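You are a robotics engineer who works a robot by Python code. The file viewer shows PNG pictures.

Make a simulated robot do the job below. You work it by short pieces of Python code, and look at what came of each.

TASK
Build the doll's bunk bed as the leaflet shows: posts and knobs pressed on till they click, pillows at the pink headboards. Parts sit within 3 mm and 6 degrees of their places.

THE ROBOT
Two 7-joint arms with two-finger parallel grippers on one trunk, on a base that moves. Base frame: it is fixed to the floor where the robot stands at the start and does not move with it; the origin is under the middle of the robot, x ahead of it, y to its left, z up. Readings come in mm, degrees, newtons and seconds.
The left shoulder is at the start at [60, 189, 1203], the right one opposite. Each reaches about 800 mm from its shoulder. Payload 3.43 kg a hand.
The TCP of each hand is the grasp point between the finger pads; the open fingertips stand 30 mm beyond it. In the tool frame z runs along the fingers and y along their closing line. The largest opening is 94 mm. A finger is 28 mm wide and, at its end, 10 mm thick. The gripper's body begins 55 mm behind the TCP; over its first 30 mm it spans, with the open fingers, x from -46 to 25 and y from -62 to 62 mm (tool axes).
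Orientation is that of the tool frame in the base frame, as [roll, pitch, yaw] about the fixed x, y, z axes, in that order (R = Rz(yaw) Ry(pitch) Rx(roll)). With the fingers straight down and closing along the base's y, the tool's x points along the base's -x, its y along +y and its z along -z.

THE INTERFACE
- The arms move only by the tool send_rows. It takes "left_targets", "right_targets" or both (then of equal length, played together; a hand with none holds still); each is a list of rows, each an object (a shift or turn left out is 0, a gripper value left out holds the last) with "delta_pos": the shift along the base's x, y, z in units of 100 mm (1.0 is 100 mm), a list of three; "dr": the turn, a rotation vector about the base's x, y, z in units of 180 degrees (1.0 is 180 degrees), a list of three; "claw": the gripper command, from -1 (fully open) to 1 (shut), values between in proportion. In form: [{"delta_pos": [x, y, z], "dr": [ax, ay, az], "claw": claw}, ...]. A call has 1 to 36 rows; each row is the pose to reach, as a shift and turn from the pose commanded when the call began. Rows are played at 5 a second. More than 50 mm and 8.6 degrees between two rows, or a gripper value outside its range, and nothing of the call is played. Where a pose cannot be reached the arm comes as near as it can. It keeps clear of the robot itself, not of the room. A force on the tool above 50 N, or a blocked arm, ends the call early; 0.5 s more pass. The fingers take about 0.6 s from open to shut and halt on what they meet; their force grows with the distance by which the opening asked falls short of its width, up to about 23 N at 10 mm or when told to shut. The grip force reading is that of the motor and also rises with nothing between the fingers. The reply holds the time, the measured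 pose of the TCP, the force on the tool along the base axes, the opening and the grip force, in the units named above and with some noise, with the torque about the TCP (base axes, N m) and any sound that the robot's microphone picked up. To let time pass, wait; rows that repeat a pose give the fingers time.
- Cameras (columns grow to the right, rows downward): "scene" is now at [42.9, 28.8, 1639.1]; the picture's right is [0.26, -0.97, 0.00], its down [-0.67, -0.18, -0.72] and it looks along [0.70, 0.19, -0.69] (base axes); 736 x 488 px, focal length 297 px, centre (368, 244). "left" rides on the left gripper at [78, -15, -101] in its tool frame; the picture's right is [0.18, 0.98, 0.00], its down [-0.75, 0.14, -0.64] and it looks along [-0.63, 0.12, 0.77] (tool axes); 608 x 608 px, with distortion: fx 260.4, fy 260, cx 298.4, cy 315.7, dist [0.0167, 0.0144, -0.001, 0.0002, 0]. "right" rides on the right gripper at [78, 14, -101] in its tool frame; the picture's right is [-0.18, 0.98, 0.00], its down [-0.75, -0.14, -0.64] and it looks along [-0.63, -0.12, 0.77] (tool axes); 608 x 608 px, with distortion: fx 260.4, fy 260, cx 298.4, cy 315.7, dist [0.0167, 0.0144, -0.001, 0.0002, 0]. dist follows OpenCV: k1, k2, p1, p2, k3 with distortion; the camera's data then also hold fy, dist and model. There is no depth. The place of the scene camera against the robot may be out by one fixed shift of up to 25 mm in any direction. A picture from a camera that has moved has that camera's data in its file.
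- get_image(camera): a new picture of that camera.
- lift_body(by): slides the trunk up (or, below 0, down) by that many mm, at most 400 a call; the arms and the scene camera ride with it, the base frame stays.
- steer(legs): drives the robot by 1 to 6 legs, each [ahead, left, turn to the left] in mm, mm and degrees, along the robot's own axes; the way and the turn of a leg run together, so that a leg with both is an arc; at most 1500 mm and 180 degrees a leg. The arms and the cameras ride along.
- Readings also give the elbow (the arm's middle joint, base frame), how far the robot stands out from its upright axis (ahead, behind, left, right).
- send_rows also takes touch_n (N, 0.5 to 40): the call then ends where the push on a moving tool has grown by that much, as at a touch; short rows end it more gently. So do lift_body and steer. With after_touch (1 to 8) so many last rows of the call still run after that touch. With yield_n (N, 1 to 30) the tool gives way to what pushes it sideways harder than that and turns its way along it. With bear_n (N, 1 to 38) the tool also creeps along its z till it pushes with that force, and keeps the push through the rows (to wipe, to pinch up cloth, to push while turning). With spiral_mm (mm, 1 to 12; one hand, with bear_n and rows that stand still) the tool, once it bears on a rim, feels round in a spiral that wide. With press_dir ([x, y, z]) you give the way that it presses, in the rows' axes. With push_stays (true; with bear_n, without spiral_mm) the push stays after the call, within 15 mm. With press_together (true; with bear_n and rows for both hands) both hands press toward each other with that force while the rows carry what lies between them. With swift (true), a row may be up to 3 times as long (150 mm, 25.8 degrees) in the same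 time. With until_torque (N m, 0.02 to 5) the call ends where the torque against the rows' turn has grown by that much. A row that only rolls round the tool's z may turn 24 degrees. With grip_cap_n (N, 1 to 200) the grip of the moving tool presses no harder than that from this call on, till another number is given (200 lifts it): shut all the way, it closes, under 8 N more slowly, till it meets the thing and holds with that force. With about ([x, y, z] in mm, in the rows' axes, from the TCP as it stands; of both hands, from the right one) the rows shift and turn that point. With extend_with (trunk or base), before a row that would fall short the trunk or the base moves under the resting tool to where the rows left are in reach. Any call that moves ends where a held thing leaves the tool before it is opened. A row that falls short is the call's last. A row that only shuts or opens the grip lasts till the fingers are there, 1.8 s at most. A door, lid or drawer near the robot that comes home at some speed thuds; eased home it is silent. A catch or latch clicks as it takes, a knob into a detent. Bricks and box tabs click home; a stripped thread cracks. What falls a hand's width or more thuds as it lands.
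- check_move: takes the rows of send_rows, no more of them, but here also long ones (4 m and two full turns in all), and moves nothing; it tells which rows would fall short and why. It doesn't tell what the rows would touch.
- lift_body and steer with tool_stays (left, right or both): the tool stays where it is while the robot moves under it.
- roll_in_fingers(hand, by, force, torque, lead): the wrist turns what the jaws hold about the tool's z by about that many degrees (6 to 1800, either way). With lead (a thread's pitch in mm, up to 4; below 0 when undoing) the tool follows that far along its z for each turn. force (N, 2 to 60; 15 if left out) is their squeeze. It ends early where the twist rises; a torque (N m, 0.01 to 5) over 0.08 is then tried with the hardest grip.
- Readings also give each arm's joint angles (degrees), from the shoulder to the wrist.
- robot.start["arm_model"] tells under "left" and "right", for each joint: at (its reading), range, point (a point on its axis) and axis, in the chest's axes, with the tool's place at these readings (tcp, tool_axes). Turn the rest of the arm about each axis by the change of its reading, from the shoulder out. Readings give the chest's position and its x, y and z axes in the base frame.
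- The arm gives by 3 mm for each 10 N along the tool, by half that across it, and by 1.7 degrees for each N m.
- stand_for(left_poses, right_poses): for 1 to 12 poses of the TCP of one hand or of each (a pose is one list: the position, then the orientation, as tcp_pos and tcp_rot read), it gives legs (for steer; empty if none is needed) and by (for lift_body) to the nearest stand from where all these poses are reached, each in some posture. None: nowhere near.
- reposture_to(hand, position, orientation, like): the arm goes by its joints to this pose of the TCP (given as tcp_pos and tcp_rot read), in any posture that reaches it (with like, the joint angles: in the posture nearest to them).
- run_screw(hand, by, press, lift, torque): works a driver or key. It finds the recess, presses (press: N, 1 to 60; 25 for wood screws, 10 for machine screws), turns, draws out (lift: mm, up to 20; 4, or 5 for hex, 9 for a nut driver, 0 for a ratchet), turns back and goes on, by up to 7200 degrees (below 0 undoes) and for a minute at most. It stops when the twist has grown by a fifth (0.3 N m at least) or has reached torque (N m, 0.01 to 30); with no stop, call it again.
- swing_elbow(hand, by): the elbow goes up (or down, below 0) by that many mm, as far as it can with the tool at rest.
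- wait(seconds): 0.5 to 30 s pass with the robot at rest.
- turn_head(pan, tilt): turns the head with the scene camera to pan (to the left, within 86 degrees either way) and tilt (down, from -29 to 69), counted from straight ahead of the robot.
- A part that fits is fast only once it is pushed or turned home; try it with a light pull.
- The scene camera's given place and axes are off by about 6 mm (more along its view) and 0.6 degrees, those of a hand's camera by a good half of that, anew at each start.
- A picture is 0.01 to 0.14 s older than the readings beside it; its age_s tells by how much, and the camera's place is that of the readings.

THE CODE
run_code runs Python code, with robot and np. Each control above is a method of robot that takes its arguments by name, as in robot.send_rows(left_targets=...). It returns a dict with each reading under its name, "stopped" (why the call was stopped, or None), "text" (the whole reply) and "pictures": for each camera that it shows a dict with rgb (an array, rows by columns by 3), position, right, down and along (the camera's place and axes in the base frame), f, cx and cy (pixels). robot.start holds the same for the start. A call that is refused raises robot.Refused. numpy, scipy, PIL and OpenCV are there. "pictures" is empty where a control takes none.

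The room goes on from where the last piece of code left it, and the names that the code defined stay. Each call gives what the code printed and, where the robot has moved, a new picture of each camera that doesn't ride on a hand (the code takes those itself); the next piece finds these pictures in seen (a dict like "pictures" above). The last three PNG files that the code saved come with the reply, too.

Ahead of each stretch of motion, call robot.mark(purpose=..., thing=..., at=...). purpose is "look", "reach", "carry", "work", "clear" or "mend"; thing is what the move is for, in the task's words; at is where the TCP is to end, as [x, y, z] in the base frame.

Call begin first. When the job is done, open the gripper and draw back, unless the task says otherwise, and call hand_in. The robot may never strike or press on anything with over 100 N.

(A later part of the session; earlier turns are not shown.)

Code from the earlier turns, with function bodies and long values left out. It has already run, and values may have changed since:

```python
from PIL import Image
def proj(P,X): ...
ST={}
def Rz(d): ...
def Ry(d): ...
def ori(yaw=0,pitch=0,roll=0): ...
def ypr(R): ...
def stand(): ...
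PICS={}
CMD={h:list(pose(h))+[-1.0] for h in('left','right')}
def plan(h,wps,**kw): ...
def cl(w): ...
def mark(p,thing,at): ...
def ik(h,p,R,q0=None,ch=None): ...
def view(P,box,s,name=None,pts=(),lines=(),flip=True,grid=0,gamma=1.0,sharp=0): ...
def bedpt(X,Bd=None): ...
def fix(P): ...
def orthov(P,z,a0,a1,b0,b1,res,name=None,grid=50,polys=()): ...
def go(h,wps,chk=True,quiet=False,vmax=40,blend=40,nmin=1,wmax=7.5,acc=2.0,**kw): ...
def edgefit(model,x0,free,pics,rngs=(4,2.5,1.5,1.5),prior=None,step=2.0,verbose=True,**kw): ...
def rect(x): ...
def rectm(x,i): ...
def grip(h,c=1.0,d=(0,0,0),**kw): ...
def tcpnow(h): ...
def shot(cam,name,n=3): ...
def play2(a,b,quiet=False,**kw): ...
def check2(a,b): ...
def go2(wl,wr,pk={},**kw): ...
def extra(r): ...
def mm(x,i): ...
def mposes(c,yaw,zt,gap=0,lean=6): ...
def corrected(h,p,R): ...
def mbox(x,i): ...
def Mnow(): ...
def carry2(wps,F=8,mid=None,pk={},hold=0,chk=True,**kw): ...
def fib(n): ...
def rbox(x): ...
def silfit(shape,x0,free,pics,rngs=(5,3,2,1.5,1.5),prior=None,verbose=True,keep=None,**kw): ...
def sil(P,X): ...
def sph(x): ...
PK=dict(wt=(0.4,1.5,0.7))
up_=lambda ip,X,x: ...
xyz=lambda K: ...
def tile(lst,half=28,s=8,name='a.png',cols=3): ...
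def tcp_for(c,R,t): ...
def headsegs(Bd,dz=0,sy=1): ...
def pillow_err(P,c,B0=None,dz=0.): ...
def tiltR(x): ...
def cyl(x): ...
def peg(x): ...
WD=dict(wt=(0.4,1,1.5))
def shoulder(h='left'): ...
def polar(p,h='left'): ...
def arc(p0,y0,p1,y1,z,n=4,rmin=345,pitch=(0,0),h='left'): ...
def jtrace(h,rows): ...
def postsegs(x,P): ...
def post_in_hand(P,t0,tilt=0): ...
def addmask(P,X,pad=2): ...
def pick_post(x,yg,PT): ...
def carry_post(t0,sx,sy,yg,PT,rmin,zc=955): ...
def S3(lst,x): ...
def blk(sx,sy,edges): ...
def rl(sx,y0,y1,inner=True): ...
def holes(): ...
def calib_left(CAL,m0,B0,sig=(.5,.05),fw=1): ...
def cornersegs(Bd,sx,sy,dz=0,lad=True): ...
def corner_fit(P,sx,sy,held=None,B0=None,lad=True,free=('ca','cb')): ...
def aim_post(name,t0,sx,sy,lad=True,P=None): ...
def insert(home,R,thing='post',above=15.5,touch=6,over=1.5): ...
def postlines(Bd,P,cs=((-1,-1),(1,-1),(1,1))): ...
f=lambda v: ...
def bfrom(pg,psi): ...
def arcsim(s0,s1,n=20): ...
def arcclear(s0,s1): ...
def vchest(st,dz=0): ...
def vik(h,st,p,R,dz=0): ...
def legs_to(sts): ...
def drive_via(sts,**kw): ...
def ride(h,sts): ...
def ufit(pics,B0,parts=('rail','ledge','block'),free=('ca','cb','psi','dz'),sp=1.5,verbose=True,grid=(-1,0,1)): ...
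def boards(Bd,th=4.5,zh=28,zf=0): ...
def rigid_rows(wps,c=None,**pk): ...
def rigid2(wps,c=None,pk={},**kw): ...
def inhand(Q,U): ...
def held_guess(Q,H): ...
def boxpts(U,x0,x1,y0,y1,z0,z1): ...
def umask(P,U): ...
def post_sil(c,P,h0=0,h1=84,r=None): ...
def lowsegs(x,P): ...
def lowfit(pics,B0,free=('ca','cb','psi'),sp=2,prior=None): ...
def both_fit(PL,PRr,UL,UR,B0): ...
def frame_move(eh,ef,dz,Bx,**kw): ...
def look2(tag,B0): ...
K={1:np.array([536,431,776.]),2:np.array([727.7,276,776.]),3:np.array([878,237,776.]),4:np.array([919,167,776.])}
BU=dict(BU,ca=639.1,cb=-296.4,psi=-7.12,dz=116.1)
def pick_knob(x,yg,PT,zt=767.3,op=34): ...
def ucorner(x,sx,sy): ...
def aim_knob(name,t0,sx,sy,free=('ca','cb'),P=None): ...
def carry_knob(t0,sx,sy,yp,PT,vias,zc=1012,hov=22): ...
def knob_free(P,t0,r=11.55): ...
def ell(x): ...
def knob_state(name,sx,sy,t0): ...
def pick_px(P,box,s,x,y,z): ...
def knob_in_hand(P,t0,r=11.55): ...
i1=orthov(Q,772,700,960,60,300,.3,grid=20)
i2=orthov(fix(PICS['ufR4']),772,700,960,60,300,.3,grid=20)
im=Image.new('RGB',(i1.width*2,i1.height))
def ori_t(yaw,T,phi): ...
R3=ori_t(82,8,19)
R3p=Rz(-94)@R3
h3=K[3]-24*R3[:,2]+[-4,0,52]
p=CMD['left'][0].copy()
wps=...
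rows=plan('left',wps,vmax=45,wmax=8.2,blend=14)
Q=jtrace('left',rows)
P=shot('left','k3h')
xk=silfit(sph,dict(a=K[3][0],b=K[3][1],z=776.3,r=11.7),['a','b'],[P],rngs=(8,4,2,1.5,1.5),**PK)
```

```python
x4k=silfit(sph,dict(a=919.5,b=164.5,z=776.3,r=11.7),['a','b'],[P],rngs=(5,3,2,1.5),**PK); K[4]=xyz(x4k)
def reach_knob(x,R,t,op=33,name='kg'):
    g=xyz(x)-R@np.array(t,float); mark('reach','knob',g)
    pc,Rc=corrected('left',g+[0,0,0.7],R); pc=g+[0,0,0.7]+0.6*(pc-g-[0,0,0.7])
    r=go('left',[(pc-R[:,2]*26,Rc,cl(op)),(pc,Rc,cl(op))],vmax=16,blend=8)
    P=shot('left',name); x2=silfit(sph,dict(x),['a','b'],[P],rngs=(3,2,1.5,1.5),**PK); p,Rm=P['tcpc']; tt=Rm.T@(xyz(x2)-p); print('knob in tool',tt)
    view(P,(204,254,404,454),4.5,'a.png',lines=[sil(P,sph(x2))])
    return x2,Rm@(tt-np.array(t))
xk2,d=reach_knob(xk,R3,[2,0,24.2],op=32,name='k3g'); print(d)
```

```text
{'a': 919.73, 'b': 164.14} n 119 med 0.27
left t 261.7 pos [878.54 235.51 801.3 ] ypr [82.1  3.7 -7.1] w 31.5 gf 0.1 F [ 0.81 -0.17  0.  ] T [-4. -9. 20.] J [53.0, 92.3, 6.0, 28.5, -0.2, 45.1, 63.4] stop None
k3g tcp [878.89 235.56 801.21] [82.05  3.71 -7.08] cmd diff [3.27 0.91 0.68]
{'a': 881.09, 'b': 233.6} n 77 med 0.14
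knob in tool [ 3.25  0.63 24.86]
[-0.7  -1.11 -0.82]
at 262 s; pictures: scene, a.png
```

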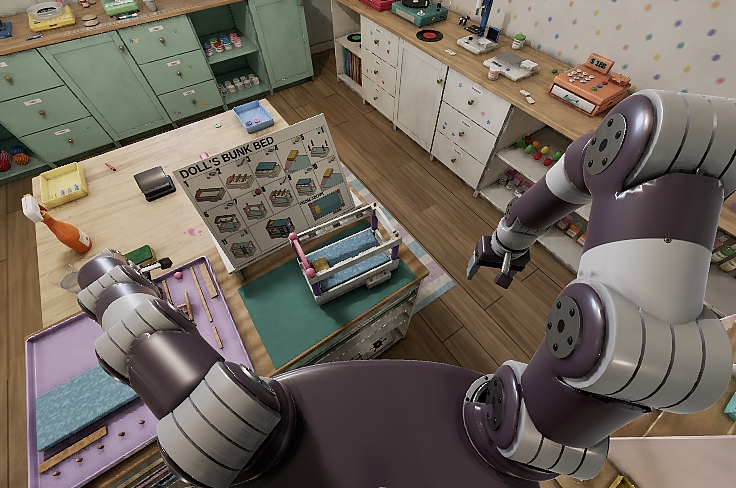

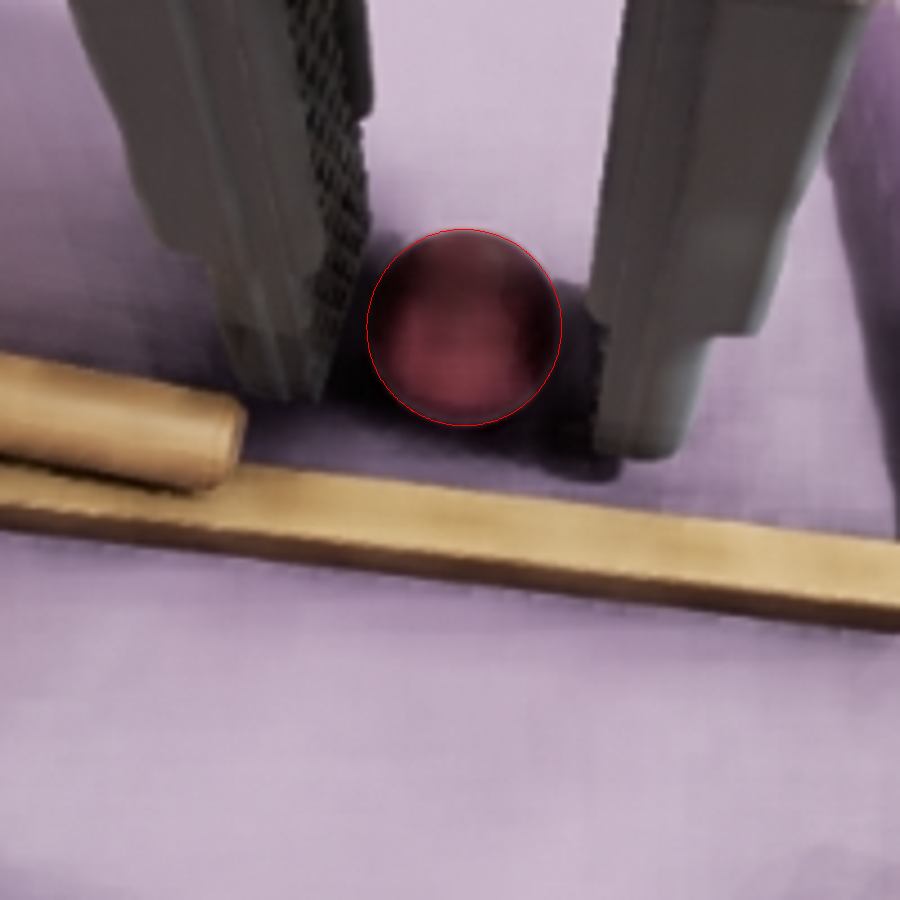

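```python
r=grip('left',1.0,(-0.5,-0.6,-1.0))
p,R=tcpnow('left'); t0=R.T@(xyz(xk2)-p); t0[1]=0; print(t0)
assert 21<ST['left_gripper_width']<24
def carry_knob(t0,R0,sx,sy,yp,vias,hov=22):
    p=CMD['left'][0].copy(); y0=ypr(R0)[0]; Ry_=lambda y:Rz(y-y0)@R0
    Rp=Ry_(yp); home=bedpt([sx*63,sy*128,935.1+11.5],BU)-Rp@t0; tg=home+[0,0,hov]
    wps=[(p+[-2,0,45],None)]+[(np.array(v,float),Ry_(y)) for v,y in vias]+[(np.r_[tg[:2],1012],Rp),(tg,None)]
    rows=plan('left',wps,vmax=45,wmax=8.2,blend=22); Q=jtrace('left',rows); assert Q[:,5].min()>8
    mark('carry','knob',home); go('left',wps,vmax=45,wmax=8.2,blend=22); return Rp
Rp=carry_knob(t0,R,-1,-1,-12,[((790,130,950),65),((700,-80,1020),32),((610,-290,1020),0)])
home,R,P,xh,xb=aim_knob('k3a',t0,-1,-1); print(home)
```

```text
left t 262.4 pos [877.58 233.98 799.7 ] ypr [82.1  3.7 -7. ] w 22.3 gf 22.7 F [ 1.12 -0.21 -0.4 ] T [  5. -13.   0.] J [52.9, 92.3, 6.2, 28.6, -0.2, 44.9, 63.4] stop None
[ 1.47  0.   23.56]
J6 23.0 43.0 J5 4.0 J7 47.0 63.0 J1 -28.0 53.0 err 0.0 n 20
left t 267.4 pos [ 563.46 -411.34  989.7 ] ypr [-12.1   4.2  -6.5] w 22.3 gf 23.4 F [0.04 0.09 0.  ] T [-9.  4. 10.] J [-28.5, 42.2, 24.1, 66.4, 1.4, 39.4, 49.6] stop None
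k3a tcp [ 562.95 -411.38  990.24] [-12.05   4.23  -6.55] cmd diff [ 1.67  1.38 -1.78]
{'a': 561.26, 'b': -414.0, 'r': 11.59} n 47 med 0.18
knob in tool [ 2.83 -0.23 23.48]
bed 130 {'ca': 638.87, 'cb': -295.0}
knob centre - peg foot [ 0.77  0.21 31.66]
[ 562.18 -411.59  970.09]
at 267 s; pictures: scene, a.png
```

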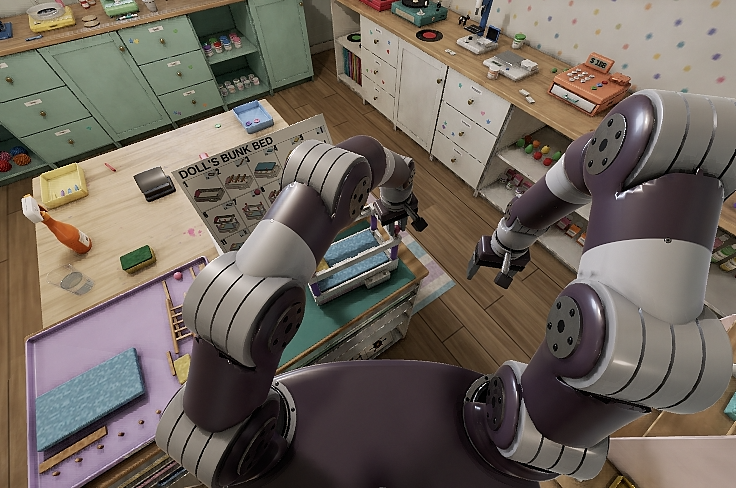

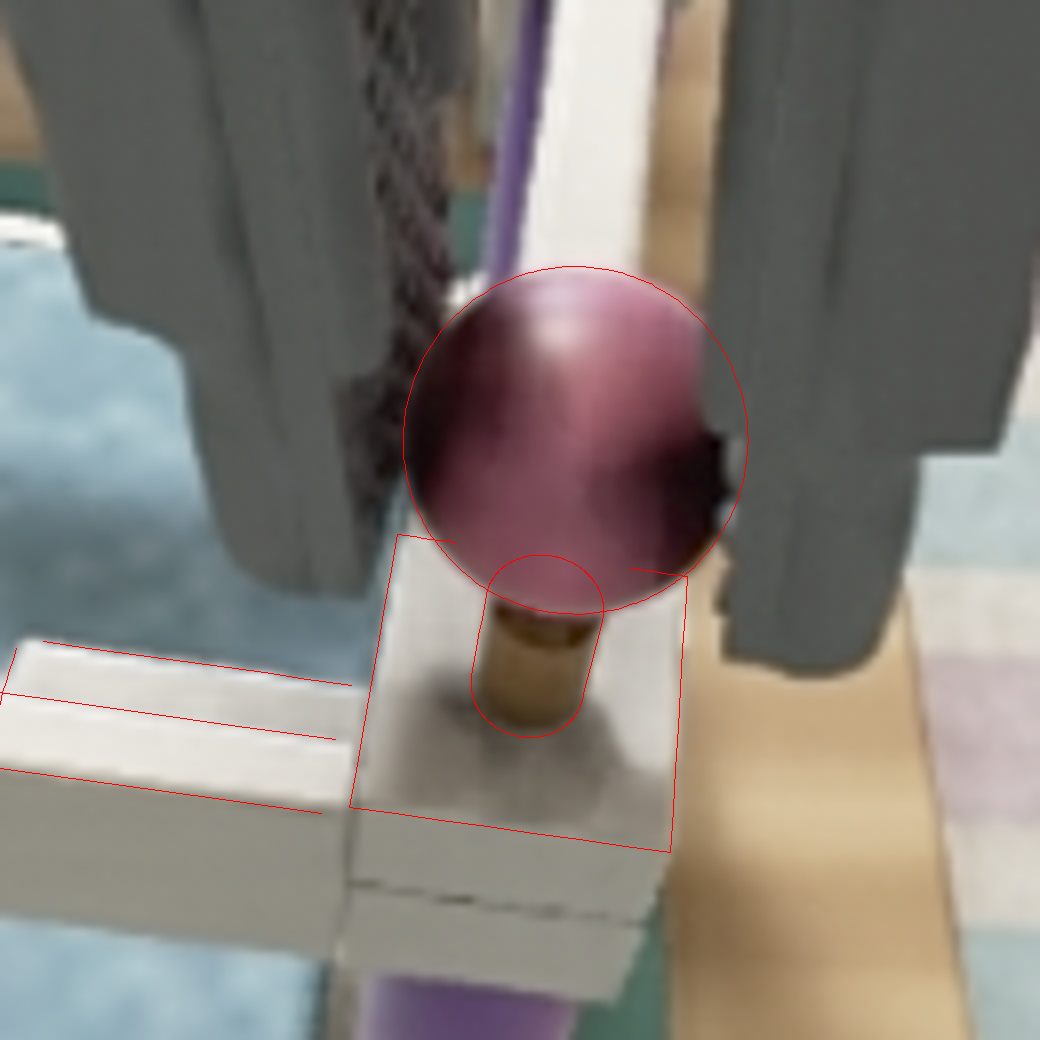

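```python
r,e=insert(home,Rp,'knob',above=15.5,touch=15,over=4.5)
off,t,P,xh,xb=knob_state('k3b',-1,-1,t0)
```

```text
above [-0.08  0.57 16.89]
left t 270.1 pos [ 560.88 -412.32  970.3 ] ypr [-12.    3.5  -7.5] w 22.4 gf 23.3 F [-2.36  2.02 10.2 ] T [-23.  22. -50.] J [-28.1, 44.9, 24.7, 65.1, 3.5, 37.3, 47.6] stop None
  >> heard: snap
down [-0.83 -0.95  0.14]
k3b tcp [ 561.35 -412.54  970.22] [-12.03   3.46  -7.49] cmd diff [0.78 0.83 4.25]
scores [0.85, 0.84, 0.83, 0.83, 0.62, 0.09, 0.03] knob in tool [ 4.02 -0.55 21.81]
bed 93 638.47 -296.45 knob centre - peg foot [-2.1   0.37 13.33]
at 270 s; pictures: scene, a.png
```

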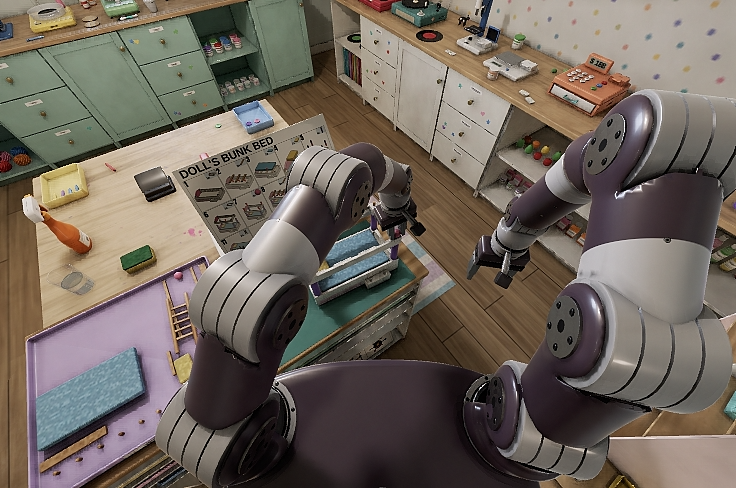

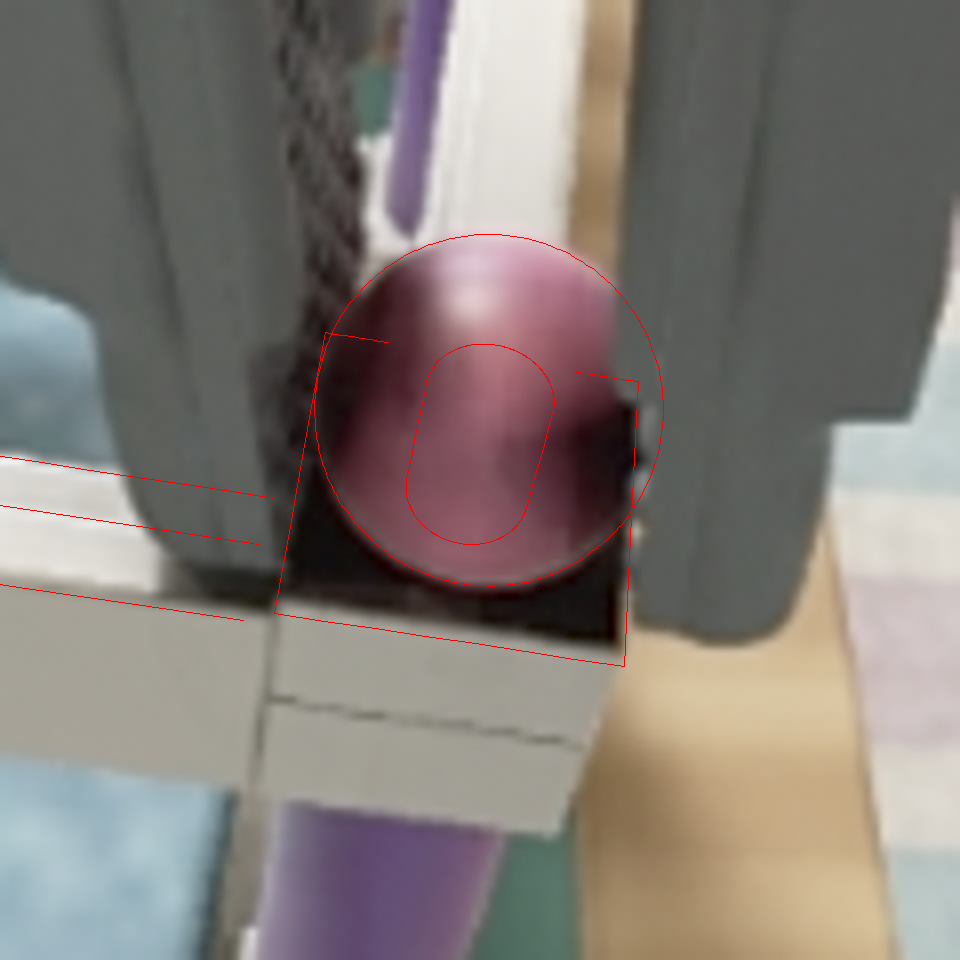

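```python
K[4]=np.array([919.7,164.1,776.3]); R4=ori_t(3,15,8); print(vik('left',stand(),K[4]-24*R4[:,2],R4))
p=CMD['left'][0].copy(); Rn=CMD['left'][1]; h4=K[4]-74*R4[:,2]
mark('clear','knob',p+[0,0,50])
r=grip('left',cl(35),(0.5,0.6,4),quiet=True); p=CMD['left'][0].copy()
wps=[(p-Rn[:,2]*52,None),(np.array([640,-200,1025.]),ori_t(-8,8,-35)),(np.array([755,45,1000.]),ori_t(-2,11,-2)),(h4-R4[:,2]*30+[0,-4,0],R4),(h4,R4,cl(38))]
rows=plan('left',wps,vmax=45,wmax=8.2,blend=14); Q=jtrace('left',rows); assert Q[:,5].min()>10
mark('reach','knob',K[4]-24*R4[:,2])
r=go('left',wps,vmax=45,wmax=8.2,blend=14)
P=shot('left','k4h')
xk=silfit(sph,dict(a=K[4][0],b=K[4][1],z=776.3,r=11.7),['a','b'],[P],rngs=(8,4,2,1.5,1.5),**PK)
view(P,(104,204,504,604),2.4,'a.png',lines=[sil(P,sph(xk))])
```

```text
(array([46., 94.,  3., 32.,  1., 36., -9.]), np.float64(0.0), 597)
J6 21.0 41.0 J5 4.0 J7 -10.0 47.0 J1 -28.0 46.0 err 0.0 n 20
left t 276.4 pos [902.72 162.39 847.5 ] ypr [ 2.5 15.   1.8] w 37.4 gf 0.0 F [ 0.02 -1.12  0.2 ] T [-5. 13. 30.] J [45.6, 73.5, 17.8, 42.8, 1.0, 30.7, -9.2] stop None
k4h tcp [902.73 162.07 847.47] [ 2.51 14.99  1.79] cmd diff [ 2.    0.63 -0.31]
{'a': 920.27, 'b': 163.91} n 73 med 0.23
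at 276 s; pictures: scene, a.png
```

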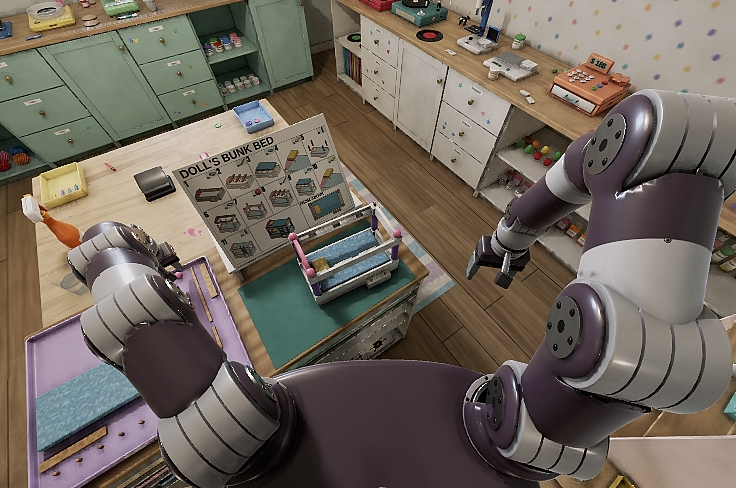

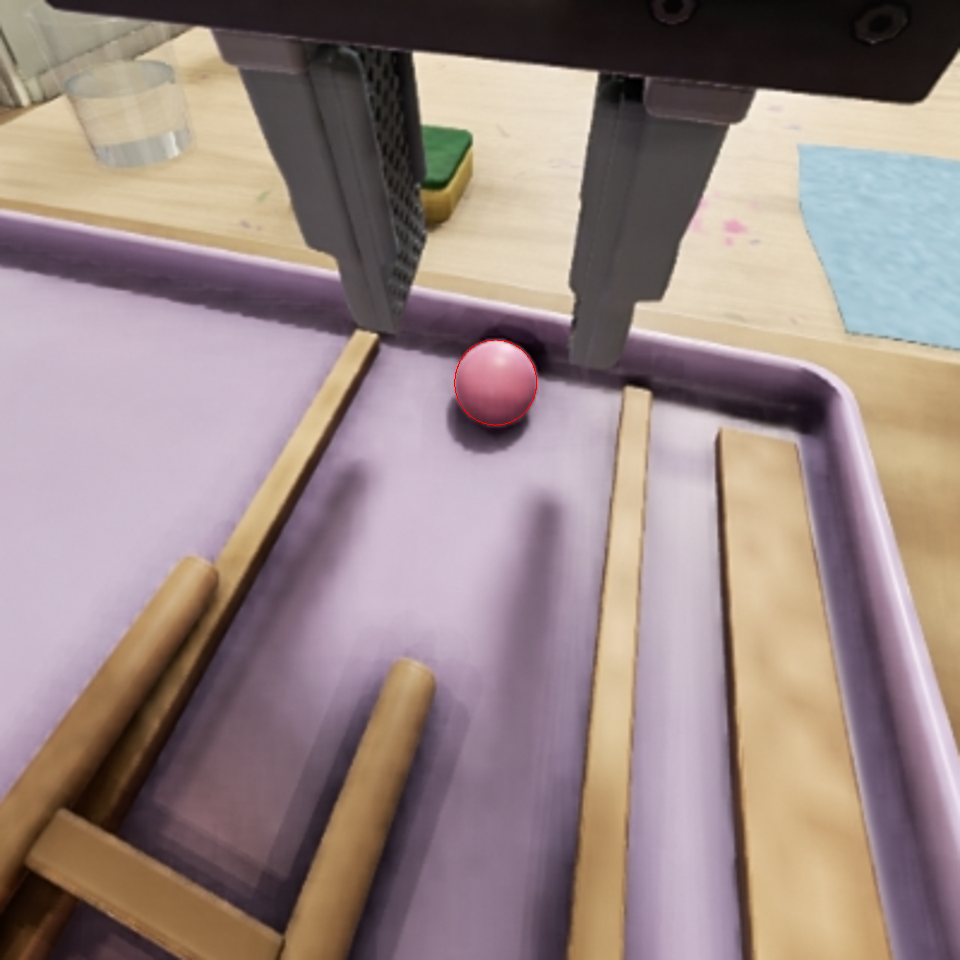

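```python
xk2,d=reach_knob(xk,R4,[1,0,23.5],op=32,name='k4g'); print(d)
```

```text
left t 277.9 pos [915.55 162.76 799.7 ] ypr [ 2.6 15.2  1.1] w 31.7 gf 0.1 F [-0.27 -0.09  0.2 ] T [-14.  40.   0.] J [45.7, 90.0, 9.3, 30.2, 2.1, 35.3, -10.0] stop None
k4g tcp [915.46 162.99 799.55] [ 2.64 15.15  1.09] cmd diff [ 1.45  0.26 -0.59]
{'a': 919.26, 'b': 163.69} n 91 med 0.23
knob in tool [ 2.38  0.07 23.45]
[-1.35  0.01 -0.31]
at 278 s; pictures: scene, a.png
```

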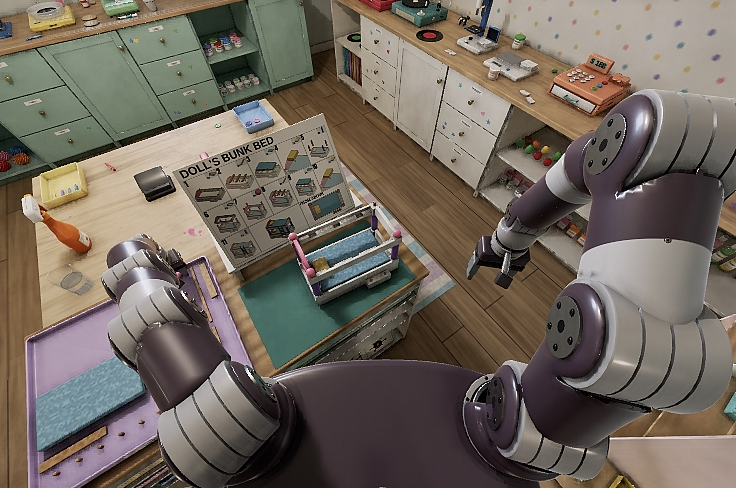

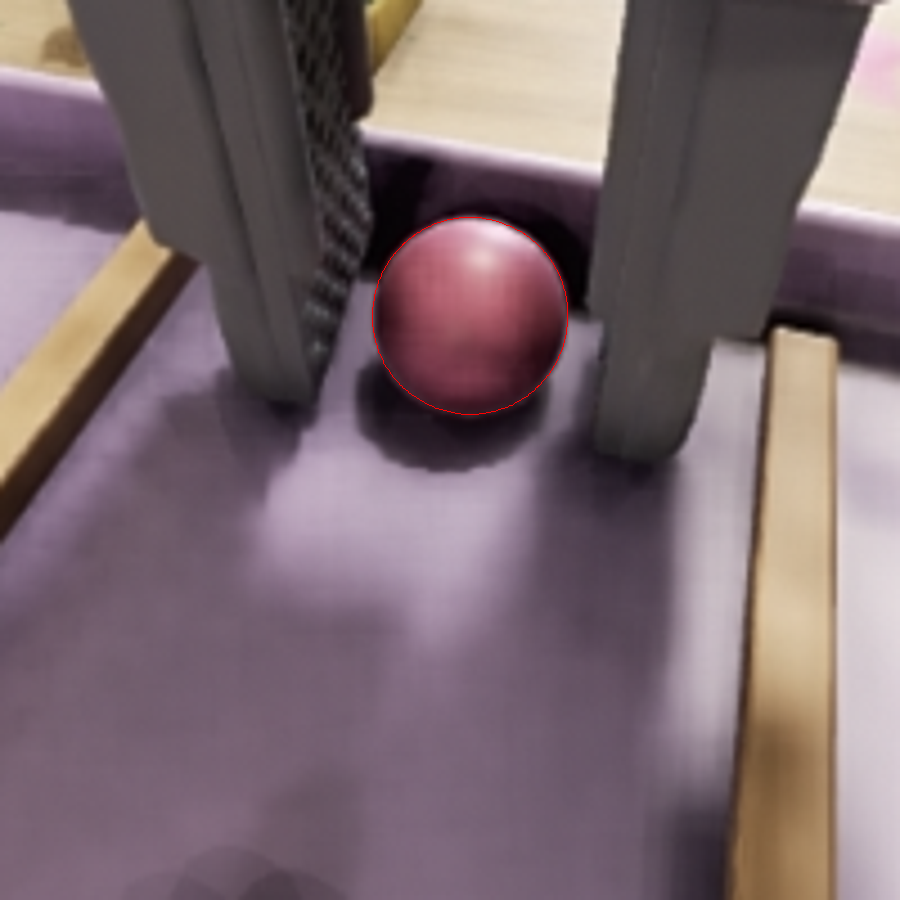

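```python
r=grip('left',1.0)
p,R=tcpnow('left'); t0=R.T@(xyz(xk2)-p); t0[1]=0; print(t0)
assert 21<ST['left_gripper_width']<24
Rp=carry_knob(t0,R,1,-1,-18,[((800,110,950),0),((715,-60,1022),-7),((690,-300,1022),-15)])
home,R,P,xh,xb=aim_knob('k4a',t0,1,-1); print(home)
```

```text
left t 278.5 pos [915.69 162.81 799.9 ] ypr [ 2.6 15.1  1.1] w 22.3 gf 22.5 F [-0.44 -0.45  0.5 ] T [ 13.  49. -20.] J [45.7, 90.0, 9.2, 30.1, 2.1, 35.4, -10.0] stop None
[ 2.49  0.   23.62]
J6 14.0 52.0 J5 17.0 J7 -11.0 47.0 J1 -23.0 46.0 err 0.0 n 20
left t 283.5 pos [ 680.71 -430.59  991.6 ] ypr [-18.3  15.2   1.5] w 22.3 gf 23.4 F [-0.04 -0.31  0.6 ] T [-0. 22. 20.] J [-23.0, 59.9, 16.4, 41.8, -13.6, 51.4, 46.8] stop None
k4a tcp [ 681.24 -430.57  991.24] [-18.34  15.21   1.43] cmd diff [-0.81 -0.08 -0.81]
{'a': 685.77, 'b': -431.58, 'r': 11.55} n 47 med 0.16
knob in tool [ 1.7  -0.12 23.84]
bed 155 {'ca': 639.14, 'cb': -295.12}
knob centre - peg foot [-0.02 -1.64 32.66]
[ 681.26 -428.94  970.08]
at 284 s; pictures: scene, a.png
```

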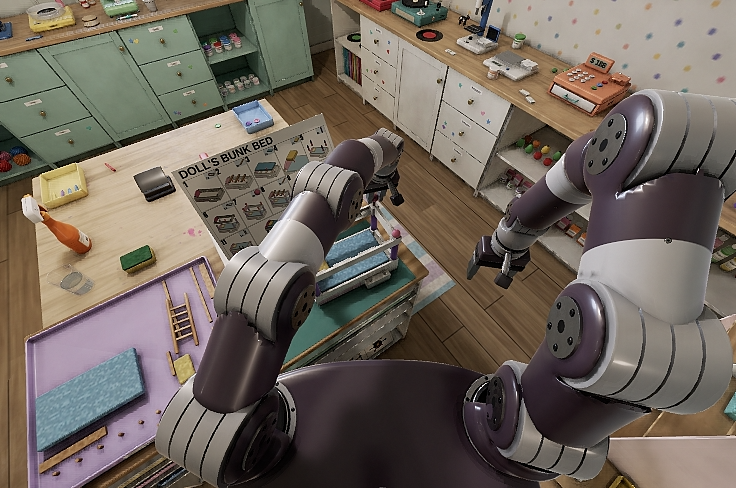

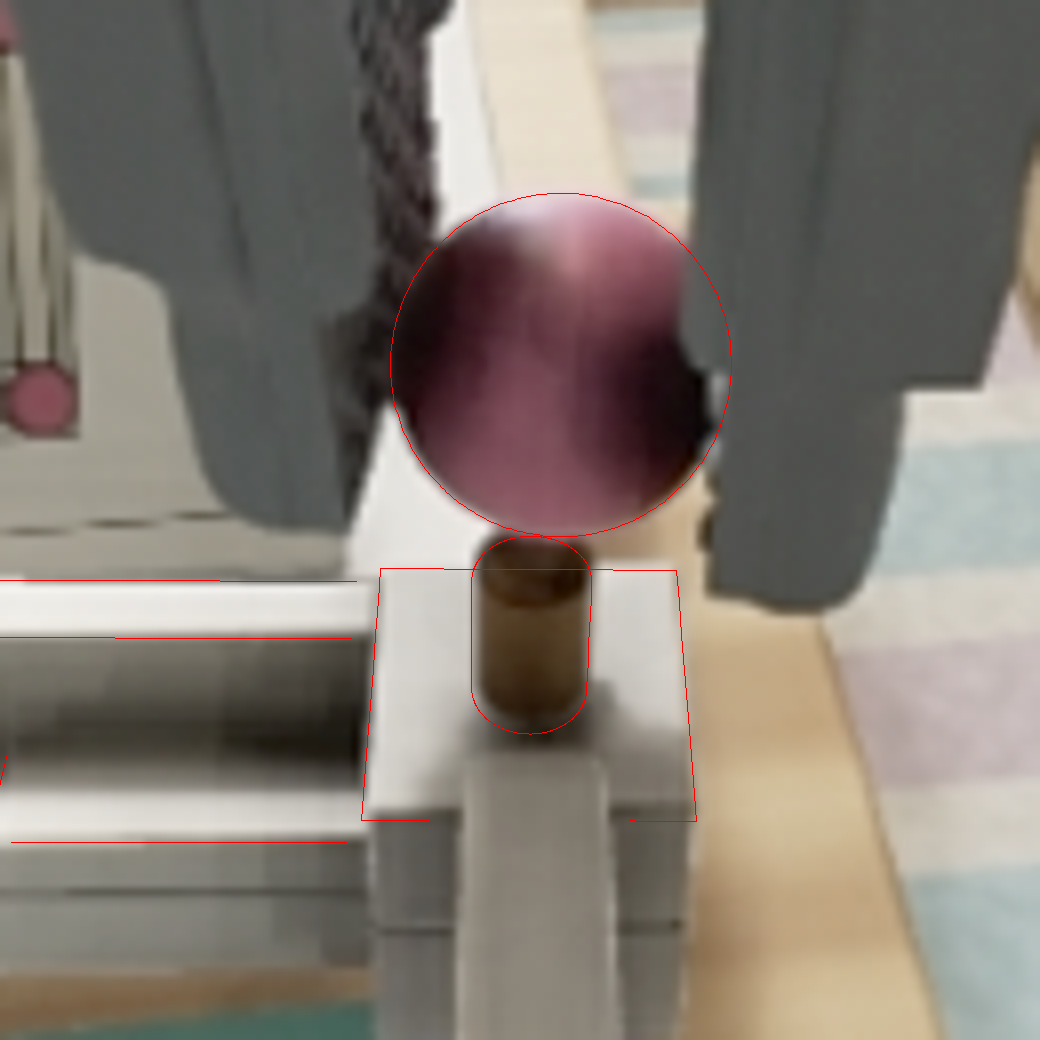

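```python
home=home+[0.5,0,0]
r,e=insert(home,Rp,'knob',above=15.5,touch=15,over=4.5)
off,t,P,xh,xb=knob_state('k4b',1,-1,t0)
```

```text
above [ 2.25  1.15 16.32]
above [-0.55  0.19 12.89]
left t 286.8 pos [ 681.36 -429.46  969.9 ] ypr [-18.3  15.2   1.2] w 22.3 gf 22.8 F [-5.41 -0.39  5.8 ] T [-90.  66. -10.] J [-22.9, 61.9, 17.0, 41.3, -13.7, 49.3, 47.2] stop None
  >> heard: snap
down [-0.38 -0.5  -0.19]
k4b tcp [ 681.39 -429.43  969.89] [-18.29  15.19   1.17] cmd diff [0.11 0.41 2.41]
scores [0.61, 0.6, 0.59, 0.58, 0.58, 0.31, 0.19] knob in tool [ 2.38 -0.31 22.95]
bed 97 639.54 -296.52 knob centre - peg foot [-1.22  0.89 11.98]
at 287 s; pictures: scene, a.png
```

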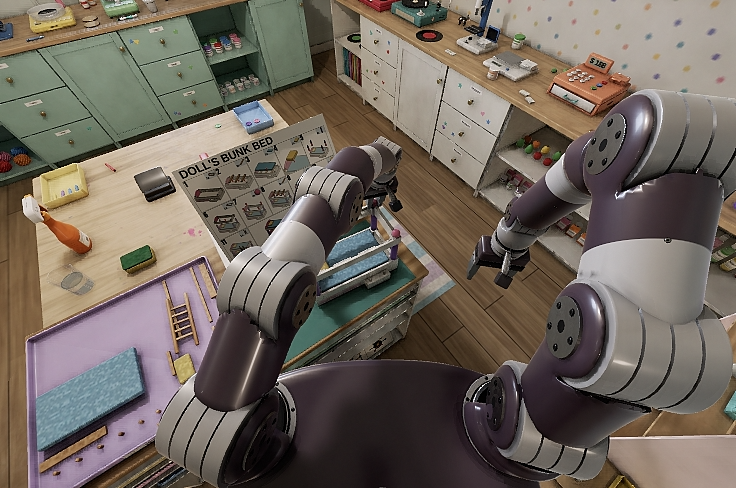

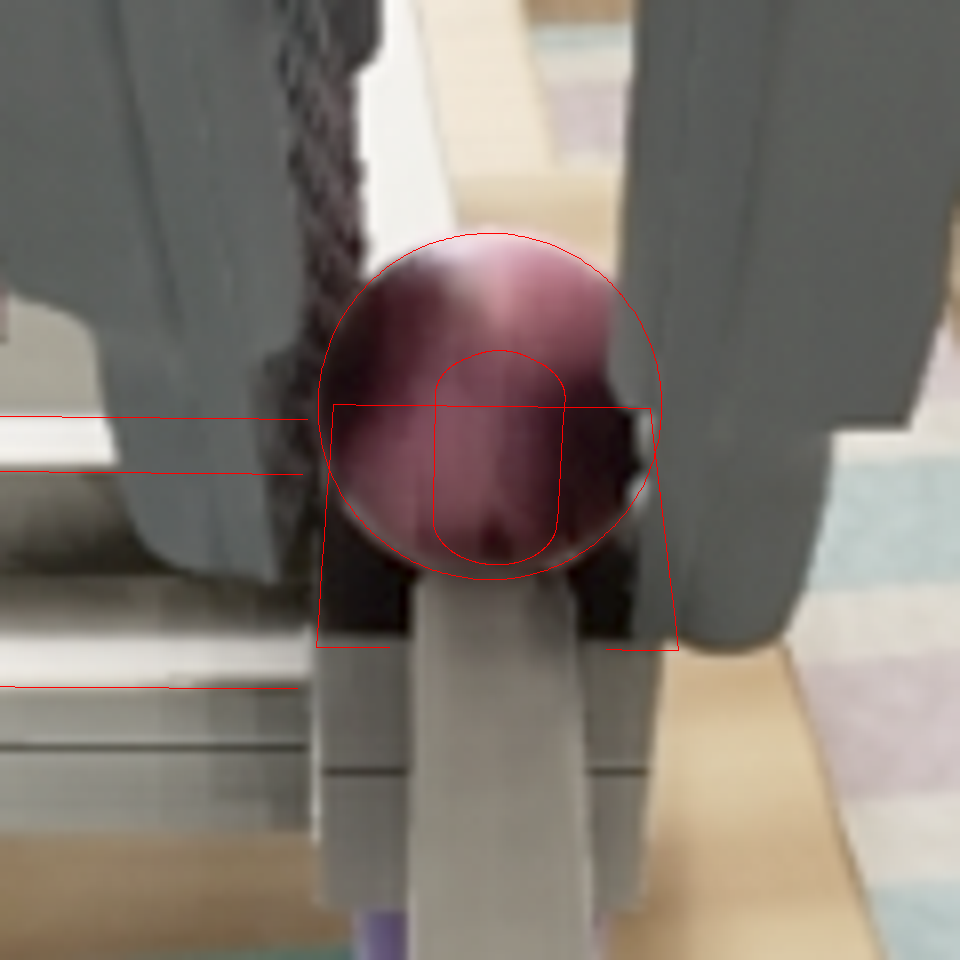

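```python
orthov(fix(PICS['k4h']),771.3,780,960,40,220,.2,'a.png',grid=20)
orthov(fix(PICS['k1h']),771.3,490,680,260,600,.25,'b.png',grid=20)
cands=[]
for k,Q in PICS.items():
    if Q.get('cam','scene')=='scene': continue
    Qf=fix(Q); c=np.array([527,253,771.]); d=c-Qf['position']
    if d@Qf['along']>.6*np.linalg.norm(d):
        uv=proj(Qf,c)
        if 15<uv[0]<593 and 15<uv[1]<380: cands.append((round(np.linalg.norm(d)),k,Qf['position'].round()))
print(sorted(cands,key=lambda t:t[0])[:8])
```

```text
[(216, 'L9', array([657., 374., 894.])), (225, 'R13', array([538.,  71., 902.])), (237, 'R12', array([538.,  74., 927.])), (241, 'L8', array([651., 373., 940.])), (248, 'k1h', array([455., 412., 947.])), (303, 'R26', array([ 514.,  441., 1008.])), (341, 'L0', array([ 355.,  368., 1042.])), (371, 'L3', array([763., 494., 924.]))]
at 287 s; pictures: a.png, b.png
```

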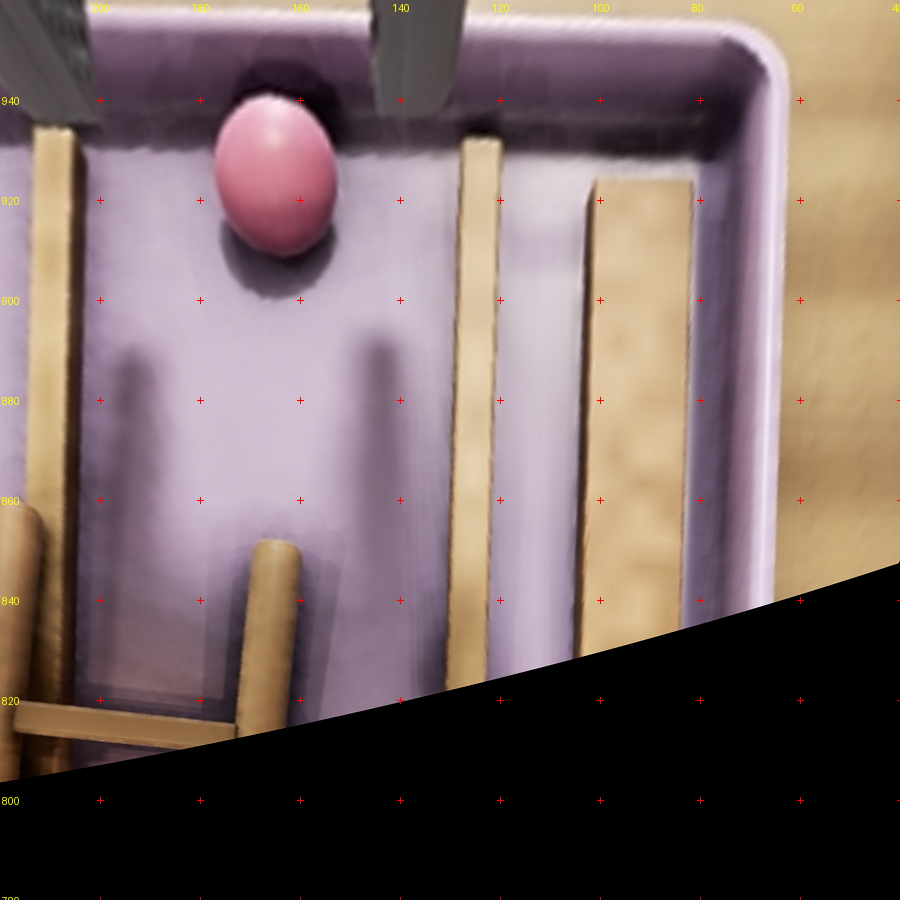

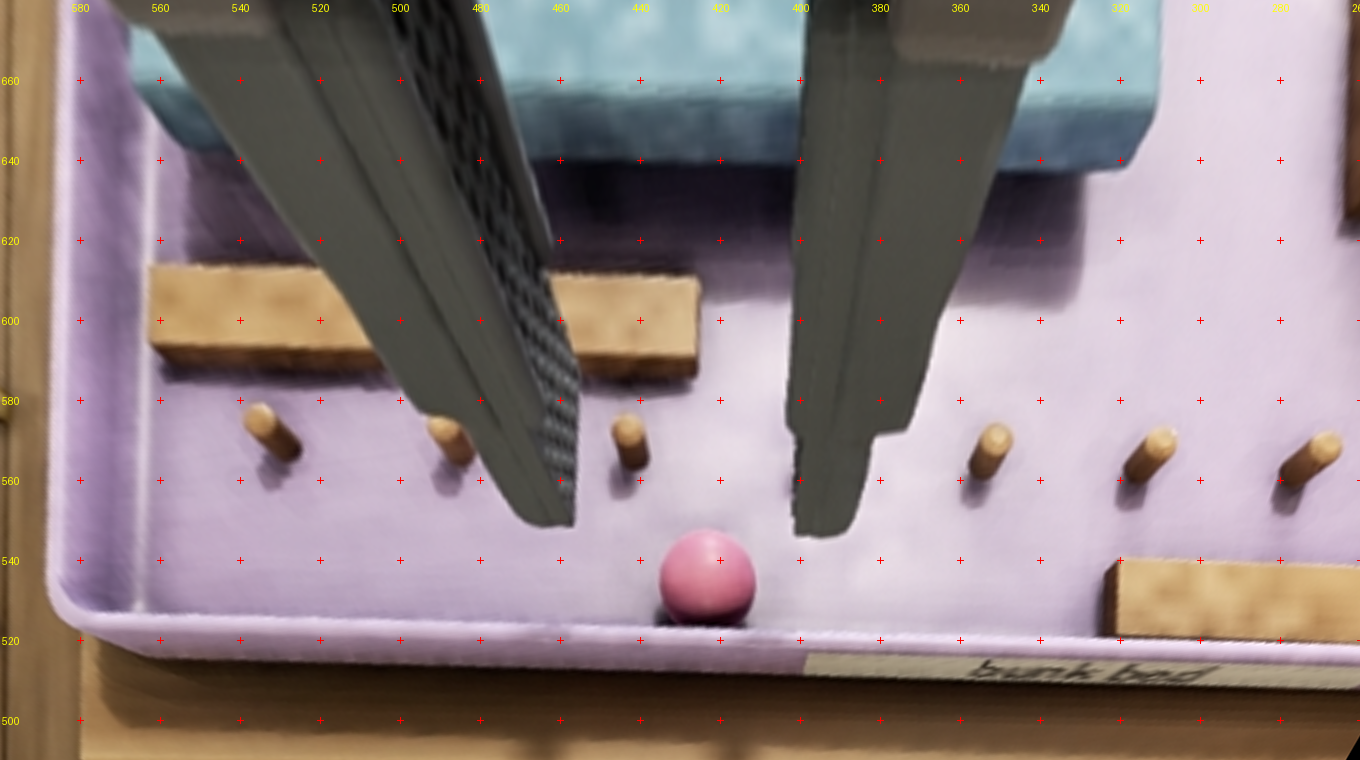

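```python
st=stand()
def vik2(p,R,q0): 
    q,e=ik('left',np.array(p,float),R,q0); return q.round(),round(e,1)
for yaw,PT in((90,0),(90,-12),(90,-18),(-90,12),(-90,18)):
    print('C',yaw,PT,vik2([540,253,798],ori(yaw-1.5,PT),[78,45,45,85,0,15,yaw-44]),vik2([540,253,860],ori(yaw-1.5,PT),[78,35,45,95,0,15,yaw-44]))
for Y in(75,0,-75):
    print(Y,[ (PT,vik('left',st,bedpt([0,Y,955],BU),ori(-7,PT))[0][[4,5]]) for PT in(-12,0,6,12,18)])
print('F',vik('left',st,[602,494,797],ori(88.5,0)),'E',vik('left',st,[856,99,797],ori(-1.5,0)),vik('left',st,[856,99,797],ori(-1.5,5)))
view(fix(PICS['ufL10']),(100,220,300,400),5,'a.png',lines=[[(778,25,850),(778,-100,850)],[(793,0,872),(819,0,915),(870,0,1000)]])
```

```text
C 90 0 (array([78., 44., 50., 87., -1., -1., 46.]), np.float64(0.0)) (array([78., 32., 48., 97.,  0.,  3., 44.]), np.float64(0.0))
C 90 -12 (array([84., 42., 57., 73., 25., 18., 15.]), np.float64(0.0)) (array([84., 33., 51., 86., 22., 21., 18.]), np.float64(0.0))
C 90 -18 (array([86., 47., 51., 73., 26., 25., 12.]), np.float64(0.0)) (array([86., 37., 48., 84., 24., 28., 15.]), np.float64(0.0))
C -90 12 (array([  84.,   42.,   57.,   73.,   25.,   18., -165.]), np.float64(0.0)) (array([  84.,   33.,   52.,   86.,   22.,   21., -162.]), np.float64(0.0))
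C -90 18 (array([  86.,   47.,   51.,   73.,   26.,   25., -168.]), np.float64(0.0)) (array([  86.,   37.,   48.,   84.,   24.,   28., -165.]), np.float64(0.0))
75 [(-12, array([ 8., 47.])), (0, array([ 0., 32.])), (6, array([-8., 25.])), (12, array([-20.,  21.])), (18, array([-32.,  21.]))]
0 [(-12, array([ 9., 54.])), (0, array([ 0., 39.])), (6, array([-7., 32.])), (12, array([-18.,  28.])), (18, array([-30.,  26.]))]
-75 [(-12, array([10., 55.])), (0, array([ 0., 49.])), (6, array([-7., 42.])), (12, array([-15.,  37.])), (18, array([-26.,  34.]))]
F (array([93., 84., 11., 42., -0., 43., 30.]), np.float64(0.0), 524) E (array([40., 87.,  8., 39.,  0., 46., -7.]), np.float64(0.0), 532) (array([40., 80., 14., 45.,  1., 35., -8.]), np.float64(0.0), 532)
at 287 s; pictures: a.png
```

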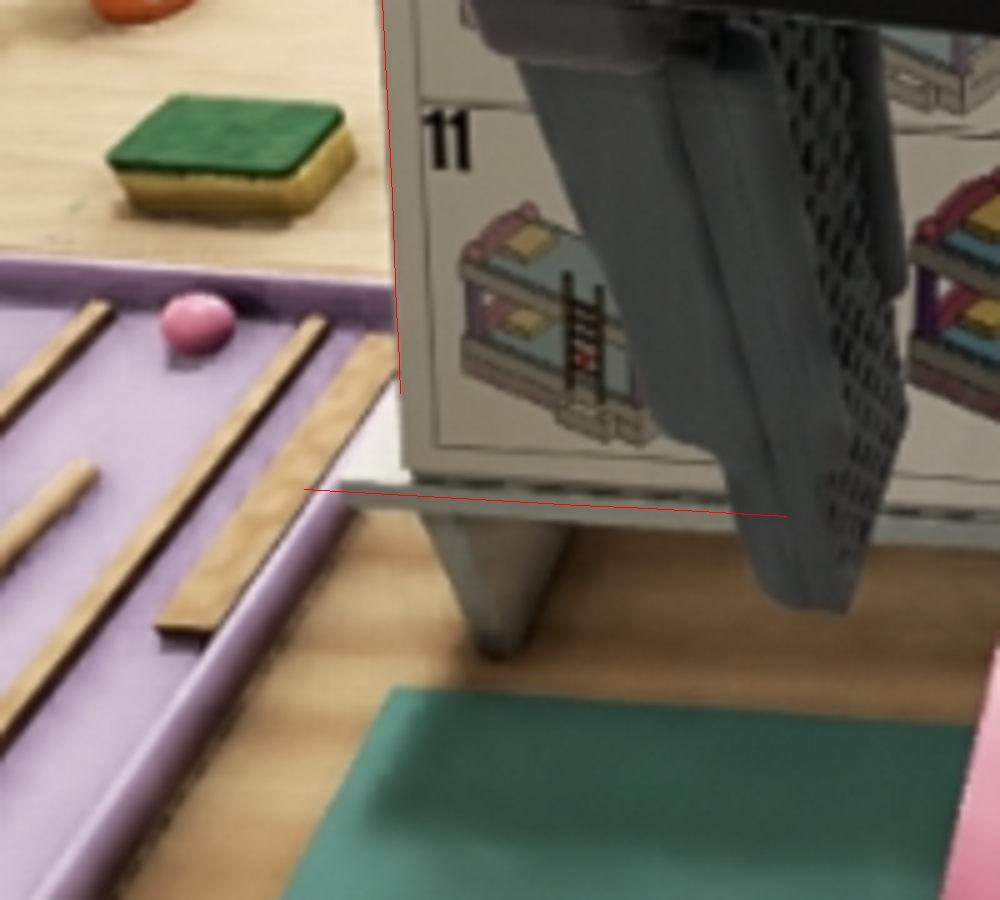

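```python
p=CMD['left'][0].copy(); Rn=CMD['left'][1]
mark('clear','knob',p-Rn[:,2]*50)
r=grip('left',cl(35),(0,0.3,2.3),quiet=True); p=CMD['left'][0].copy()
hF=np.array([601,492,848.]); RF=ori(88.5)
wps=[(p-Rn[:,2]*52,None),(np.array([690,-160,1028.]),ori(0,8)),(np.array([700,120,1000.]),ori(35,2)),(np.array([620,420,910.]),ori(80)),(hF+[0,-3,22],RF),(hF,RF,cl(34))]
rows=plan('left',wps,vmax=46,wmax=8.2,blend=14); Q=jtrace('left',rows); assert Q[:,5].min()>10
mark('reach','slat',[602,494,797])
r=go('left',wps,vmax=46,wmax=8.2,blend=14)
P=shot('left','sFh')
xs=edgefit(rectm,dict(a=602.5,b=494,z=771.3,yaw=88.7,L=136.5,W=20),['a','b','yaw','W'],[P],rngs=(4,2.5,1.5,1.2),**WD)
view(P,(104,204,504,604),2.4,'a.png',lines=[rect(xs)+rect(xs)[:1]])
orthov(P,771.3,540,680,400,580,.2,'b.png',grid=20)
```

```text
J6 28.0 50.0 J5 13.0 J7 24.0 49.0 J1 -23.0 93.0 err 0.0 n 24
left t 293.9 pos [601.79 494.99 849.5 ] ypr [88.1  0.4  0. ] w 33.5 gf 0.0 F [-0.54  0.04  0.  ] T [  5. -13.   0.] J [92.7, 68.1, 22.3, 45.5, -0.4, 43.6, 30.0] stop None
sFh tcp [602.35 494.76 849.91] [88.11  0.42  0.03] cmd diff [1.35 2.76 1.91]
{'a': 599.5, 'b': 493.38, 'yaw': 88.47, 'W': 20.32} n 68 med 0.09
at 294 s; pictures: scene, a.png, b.png
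```

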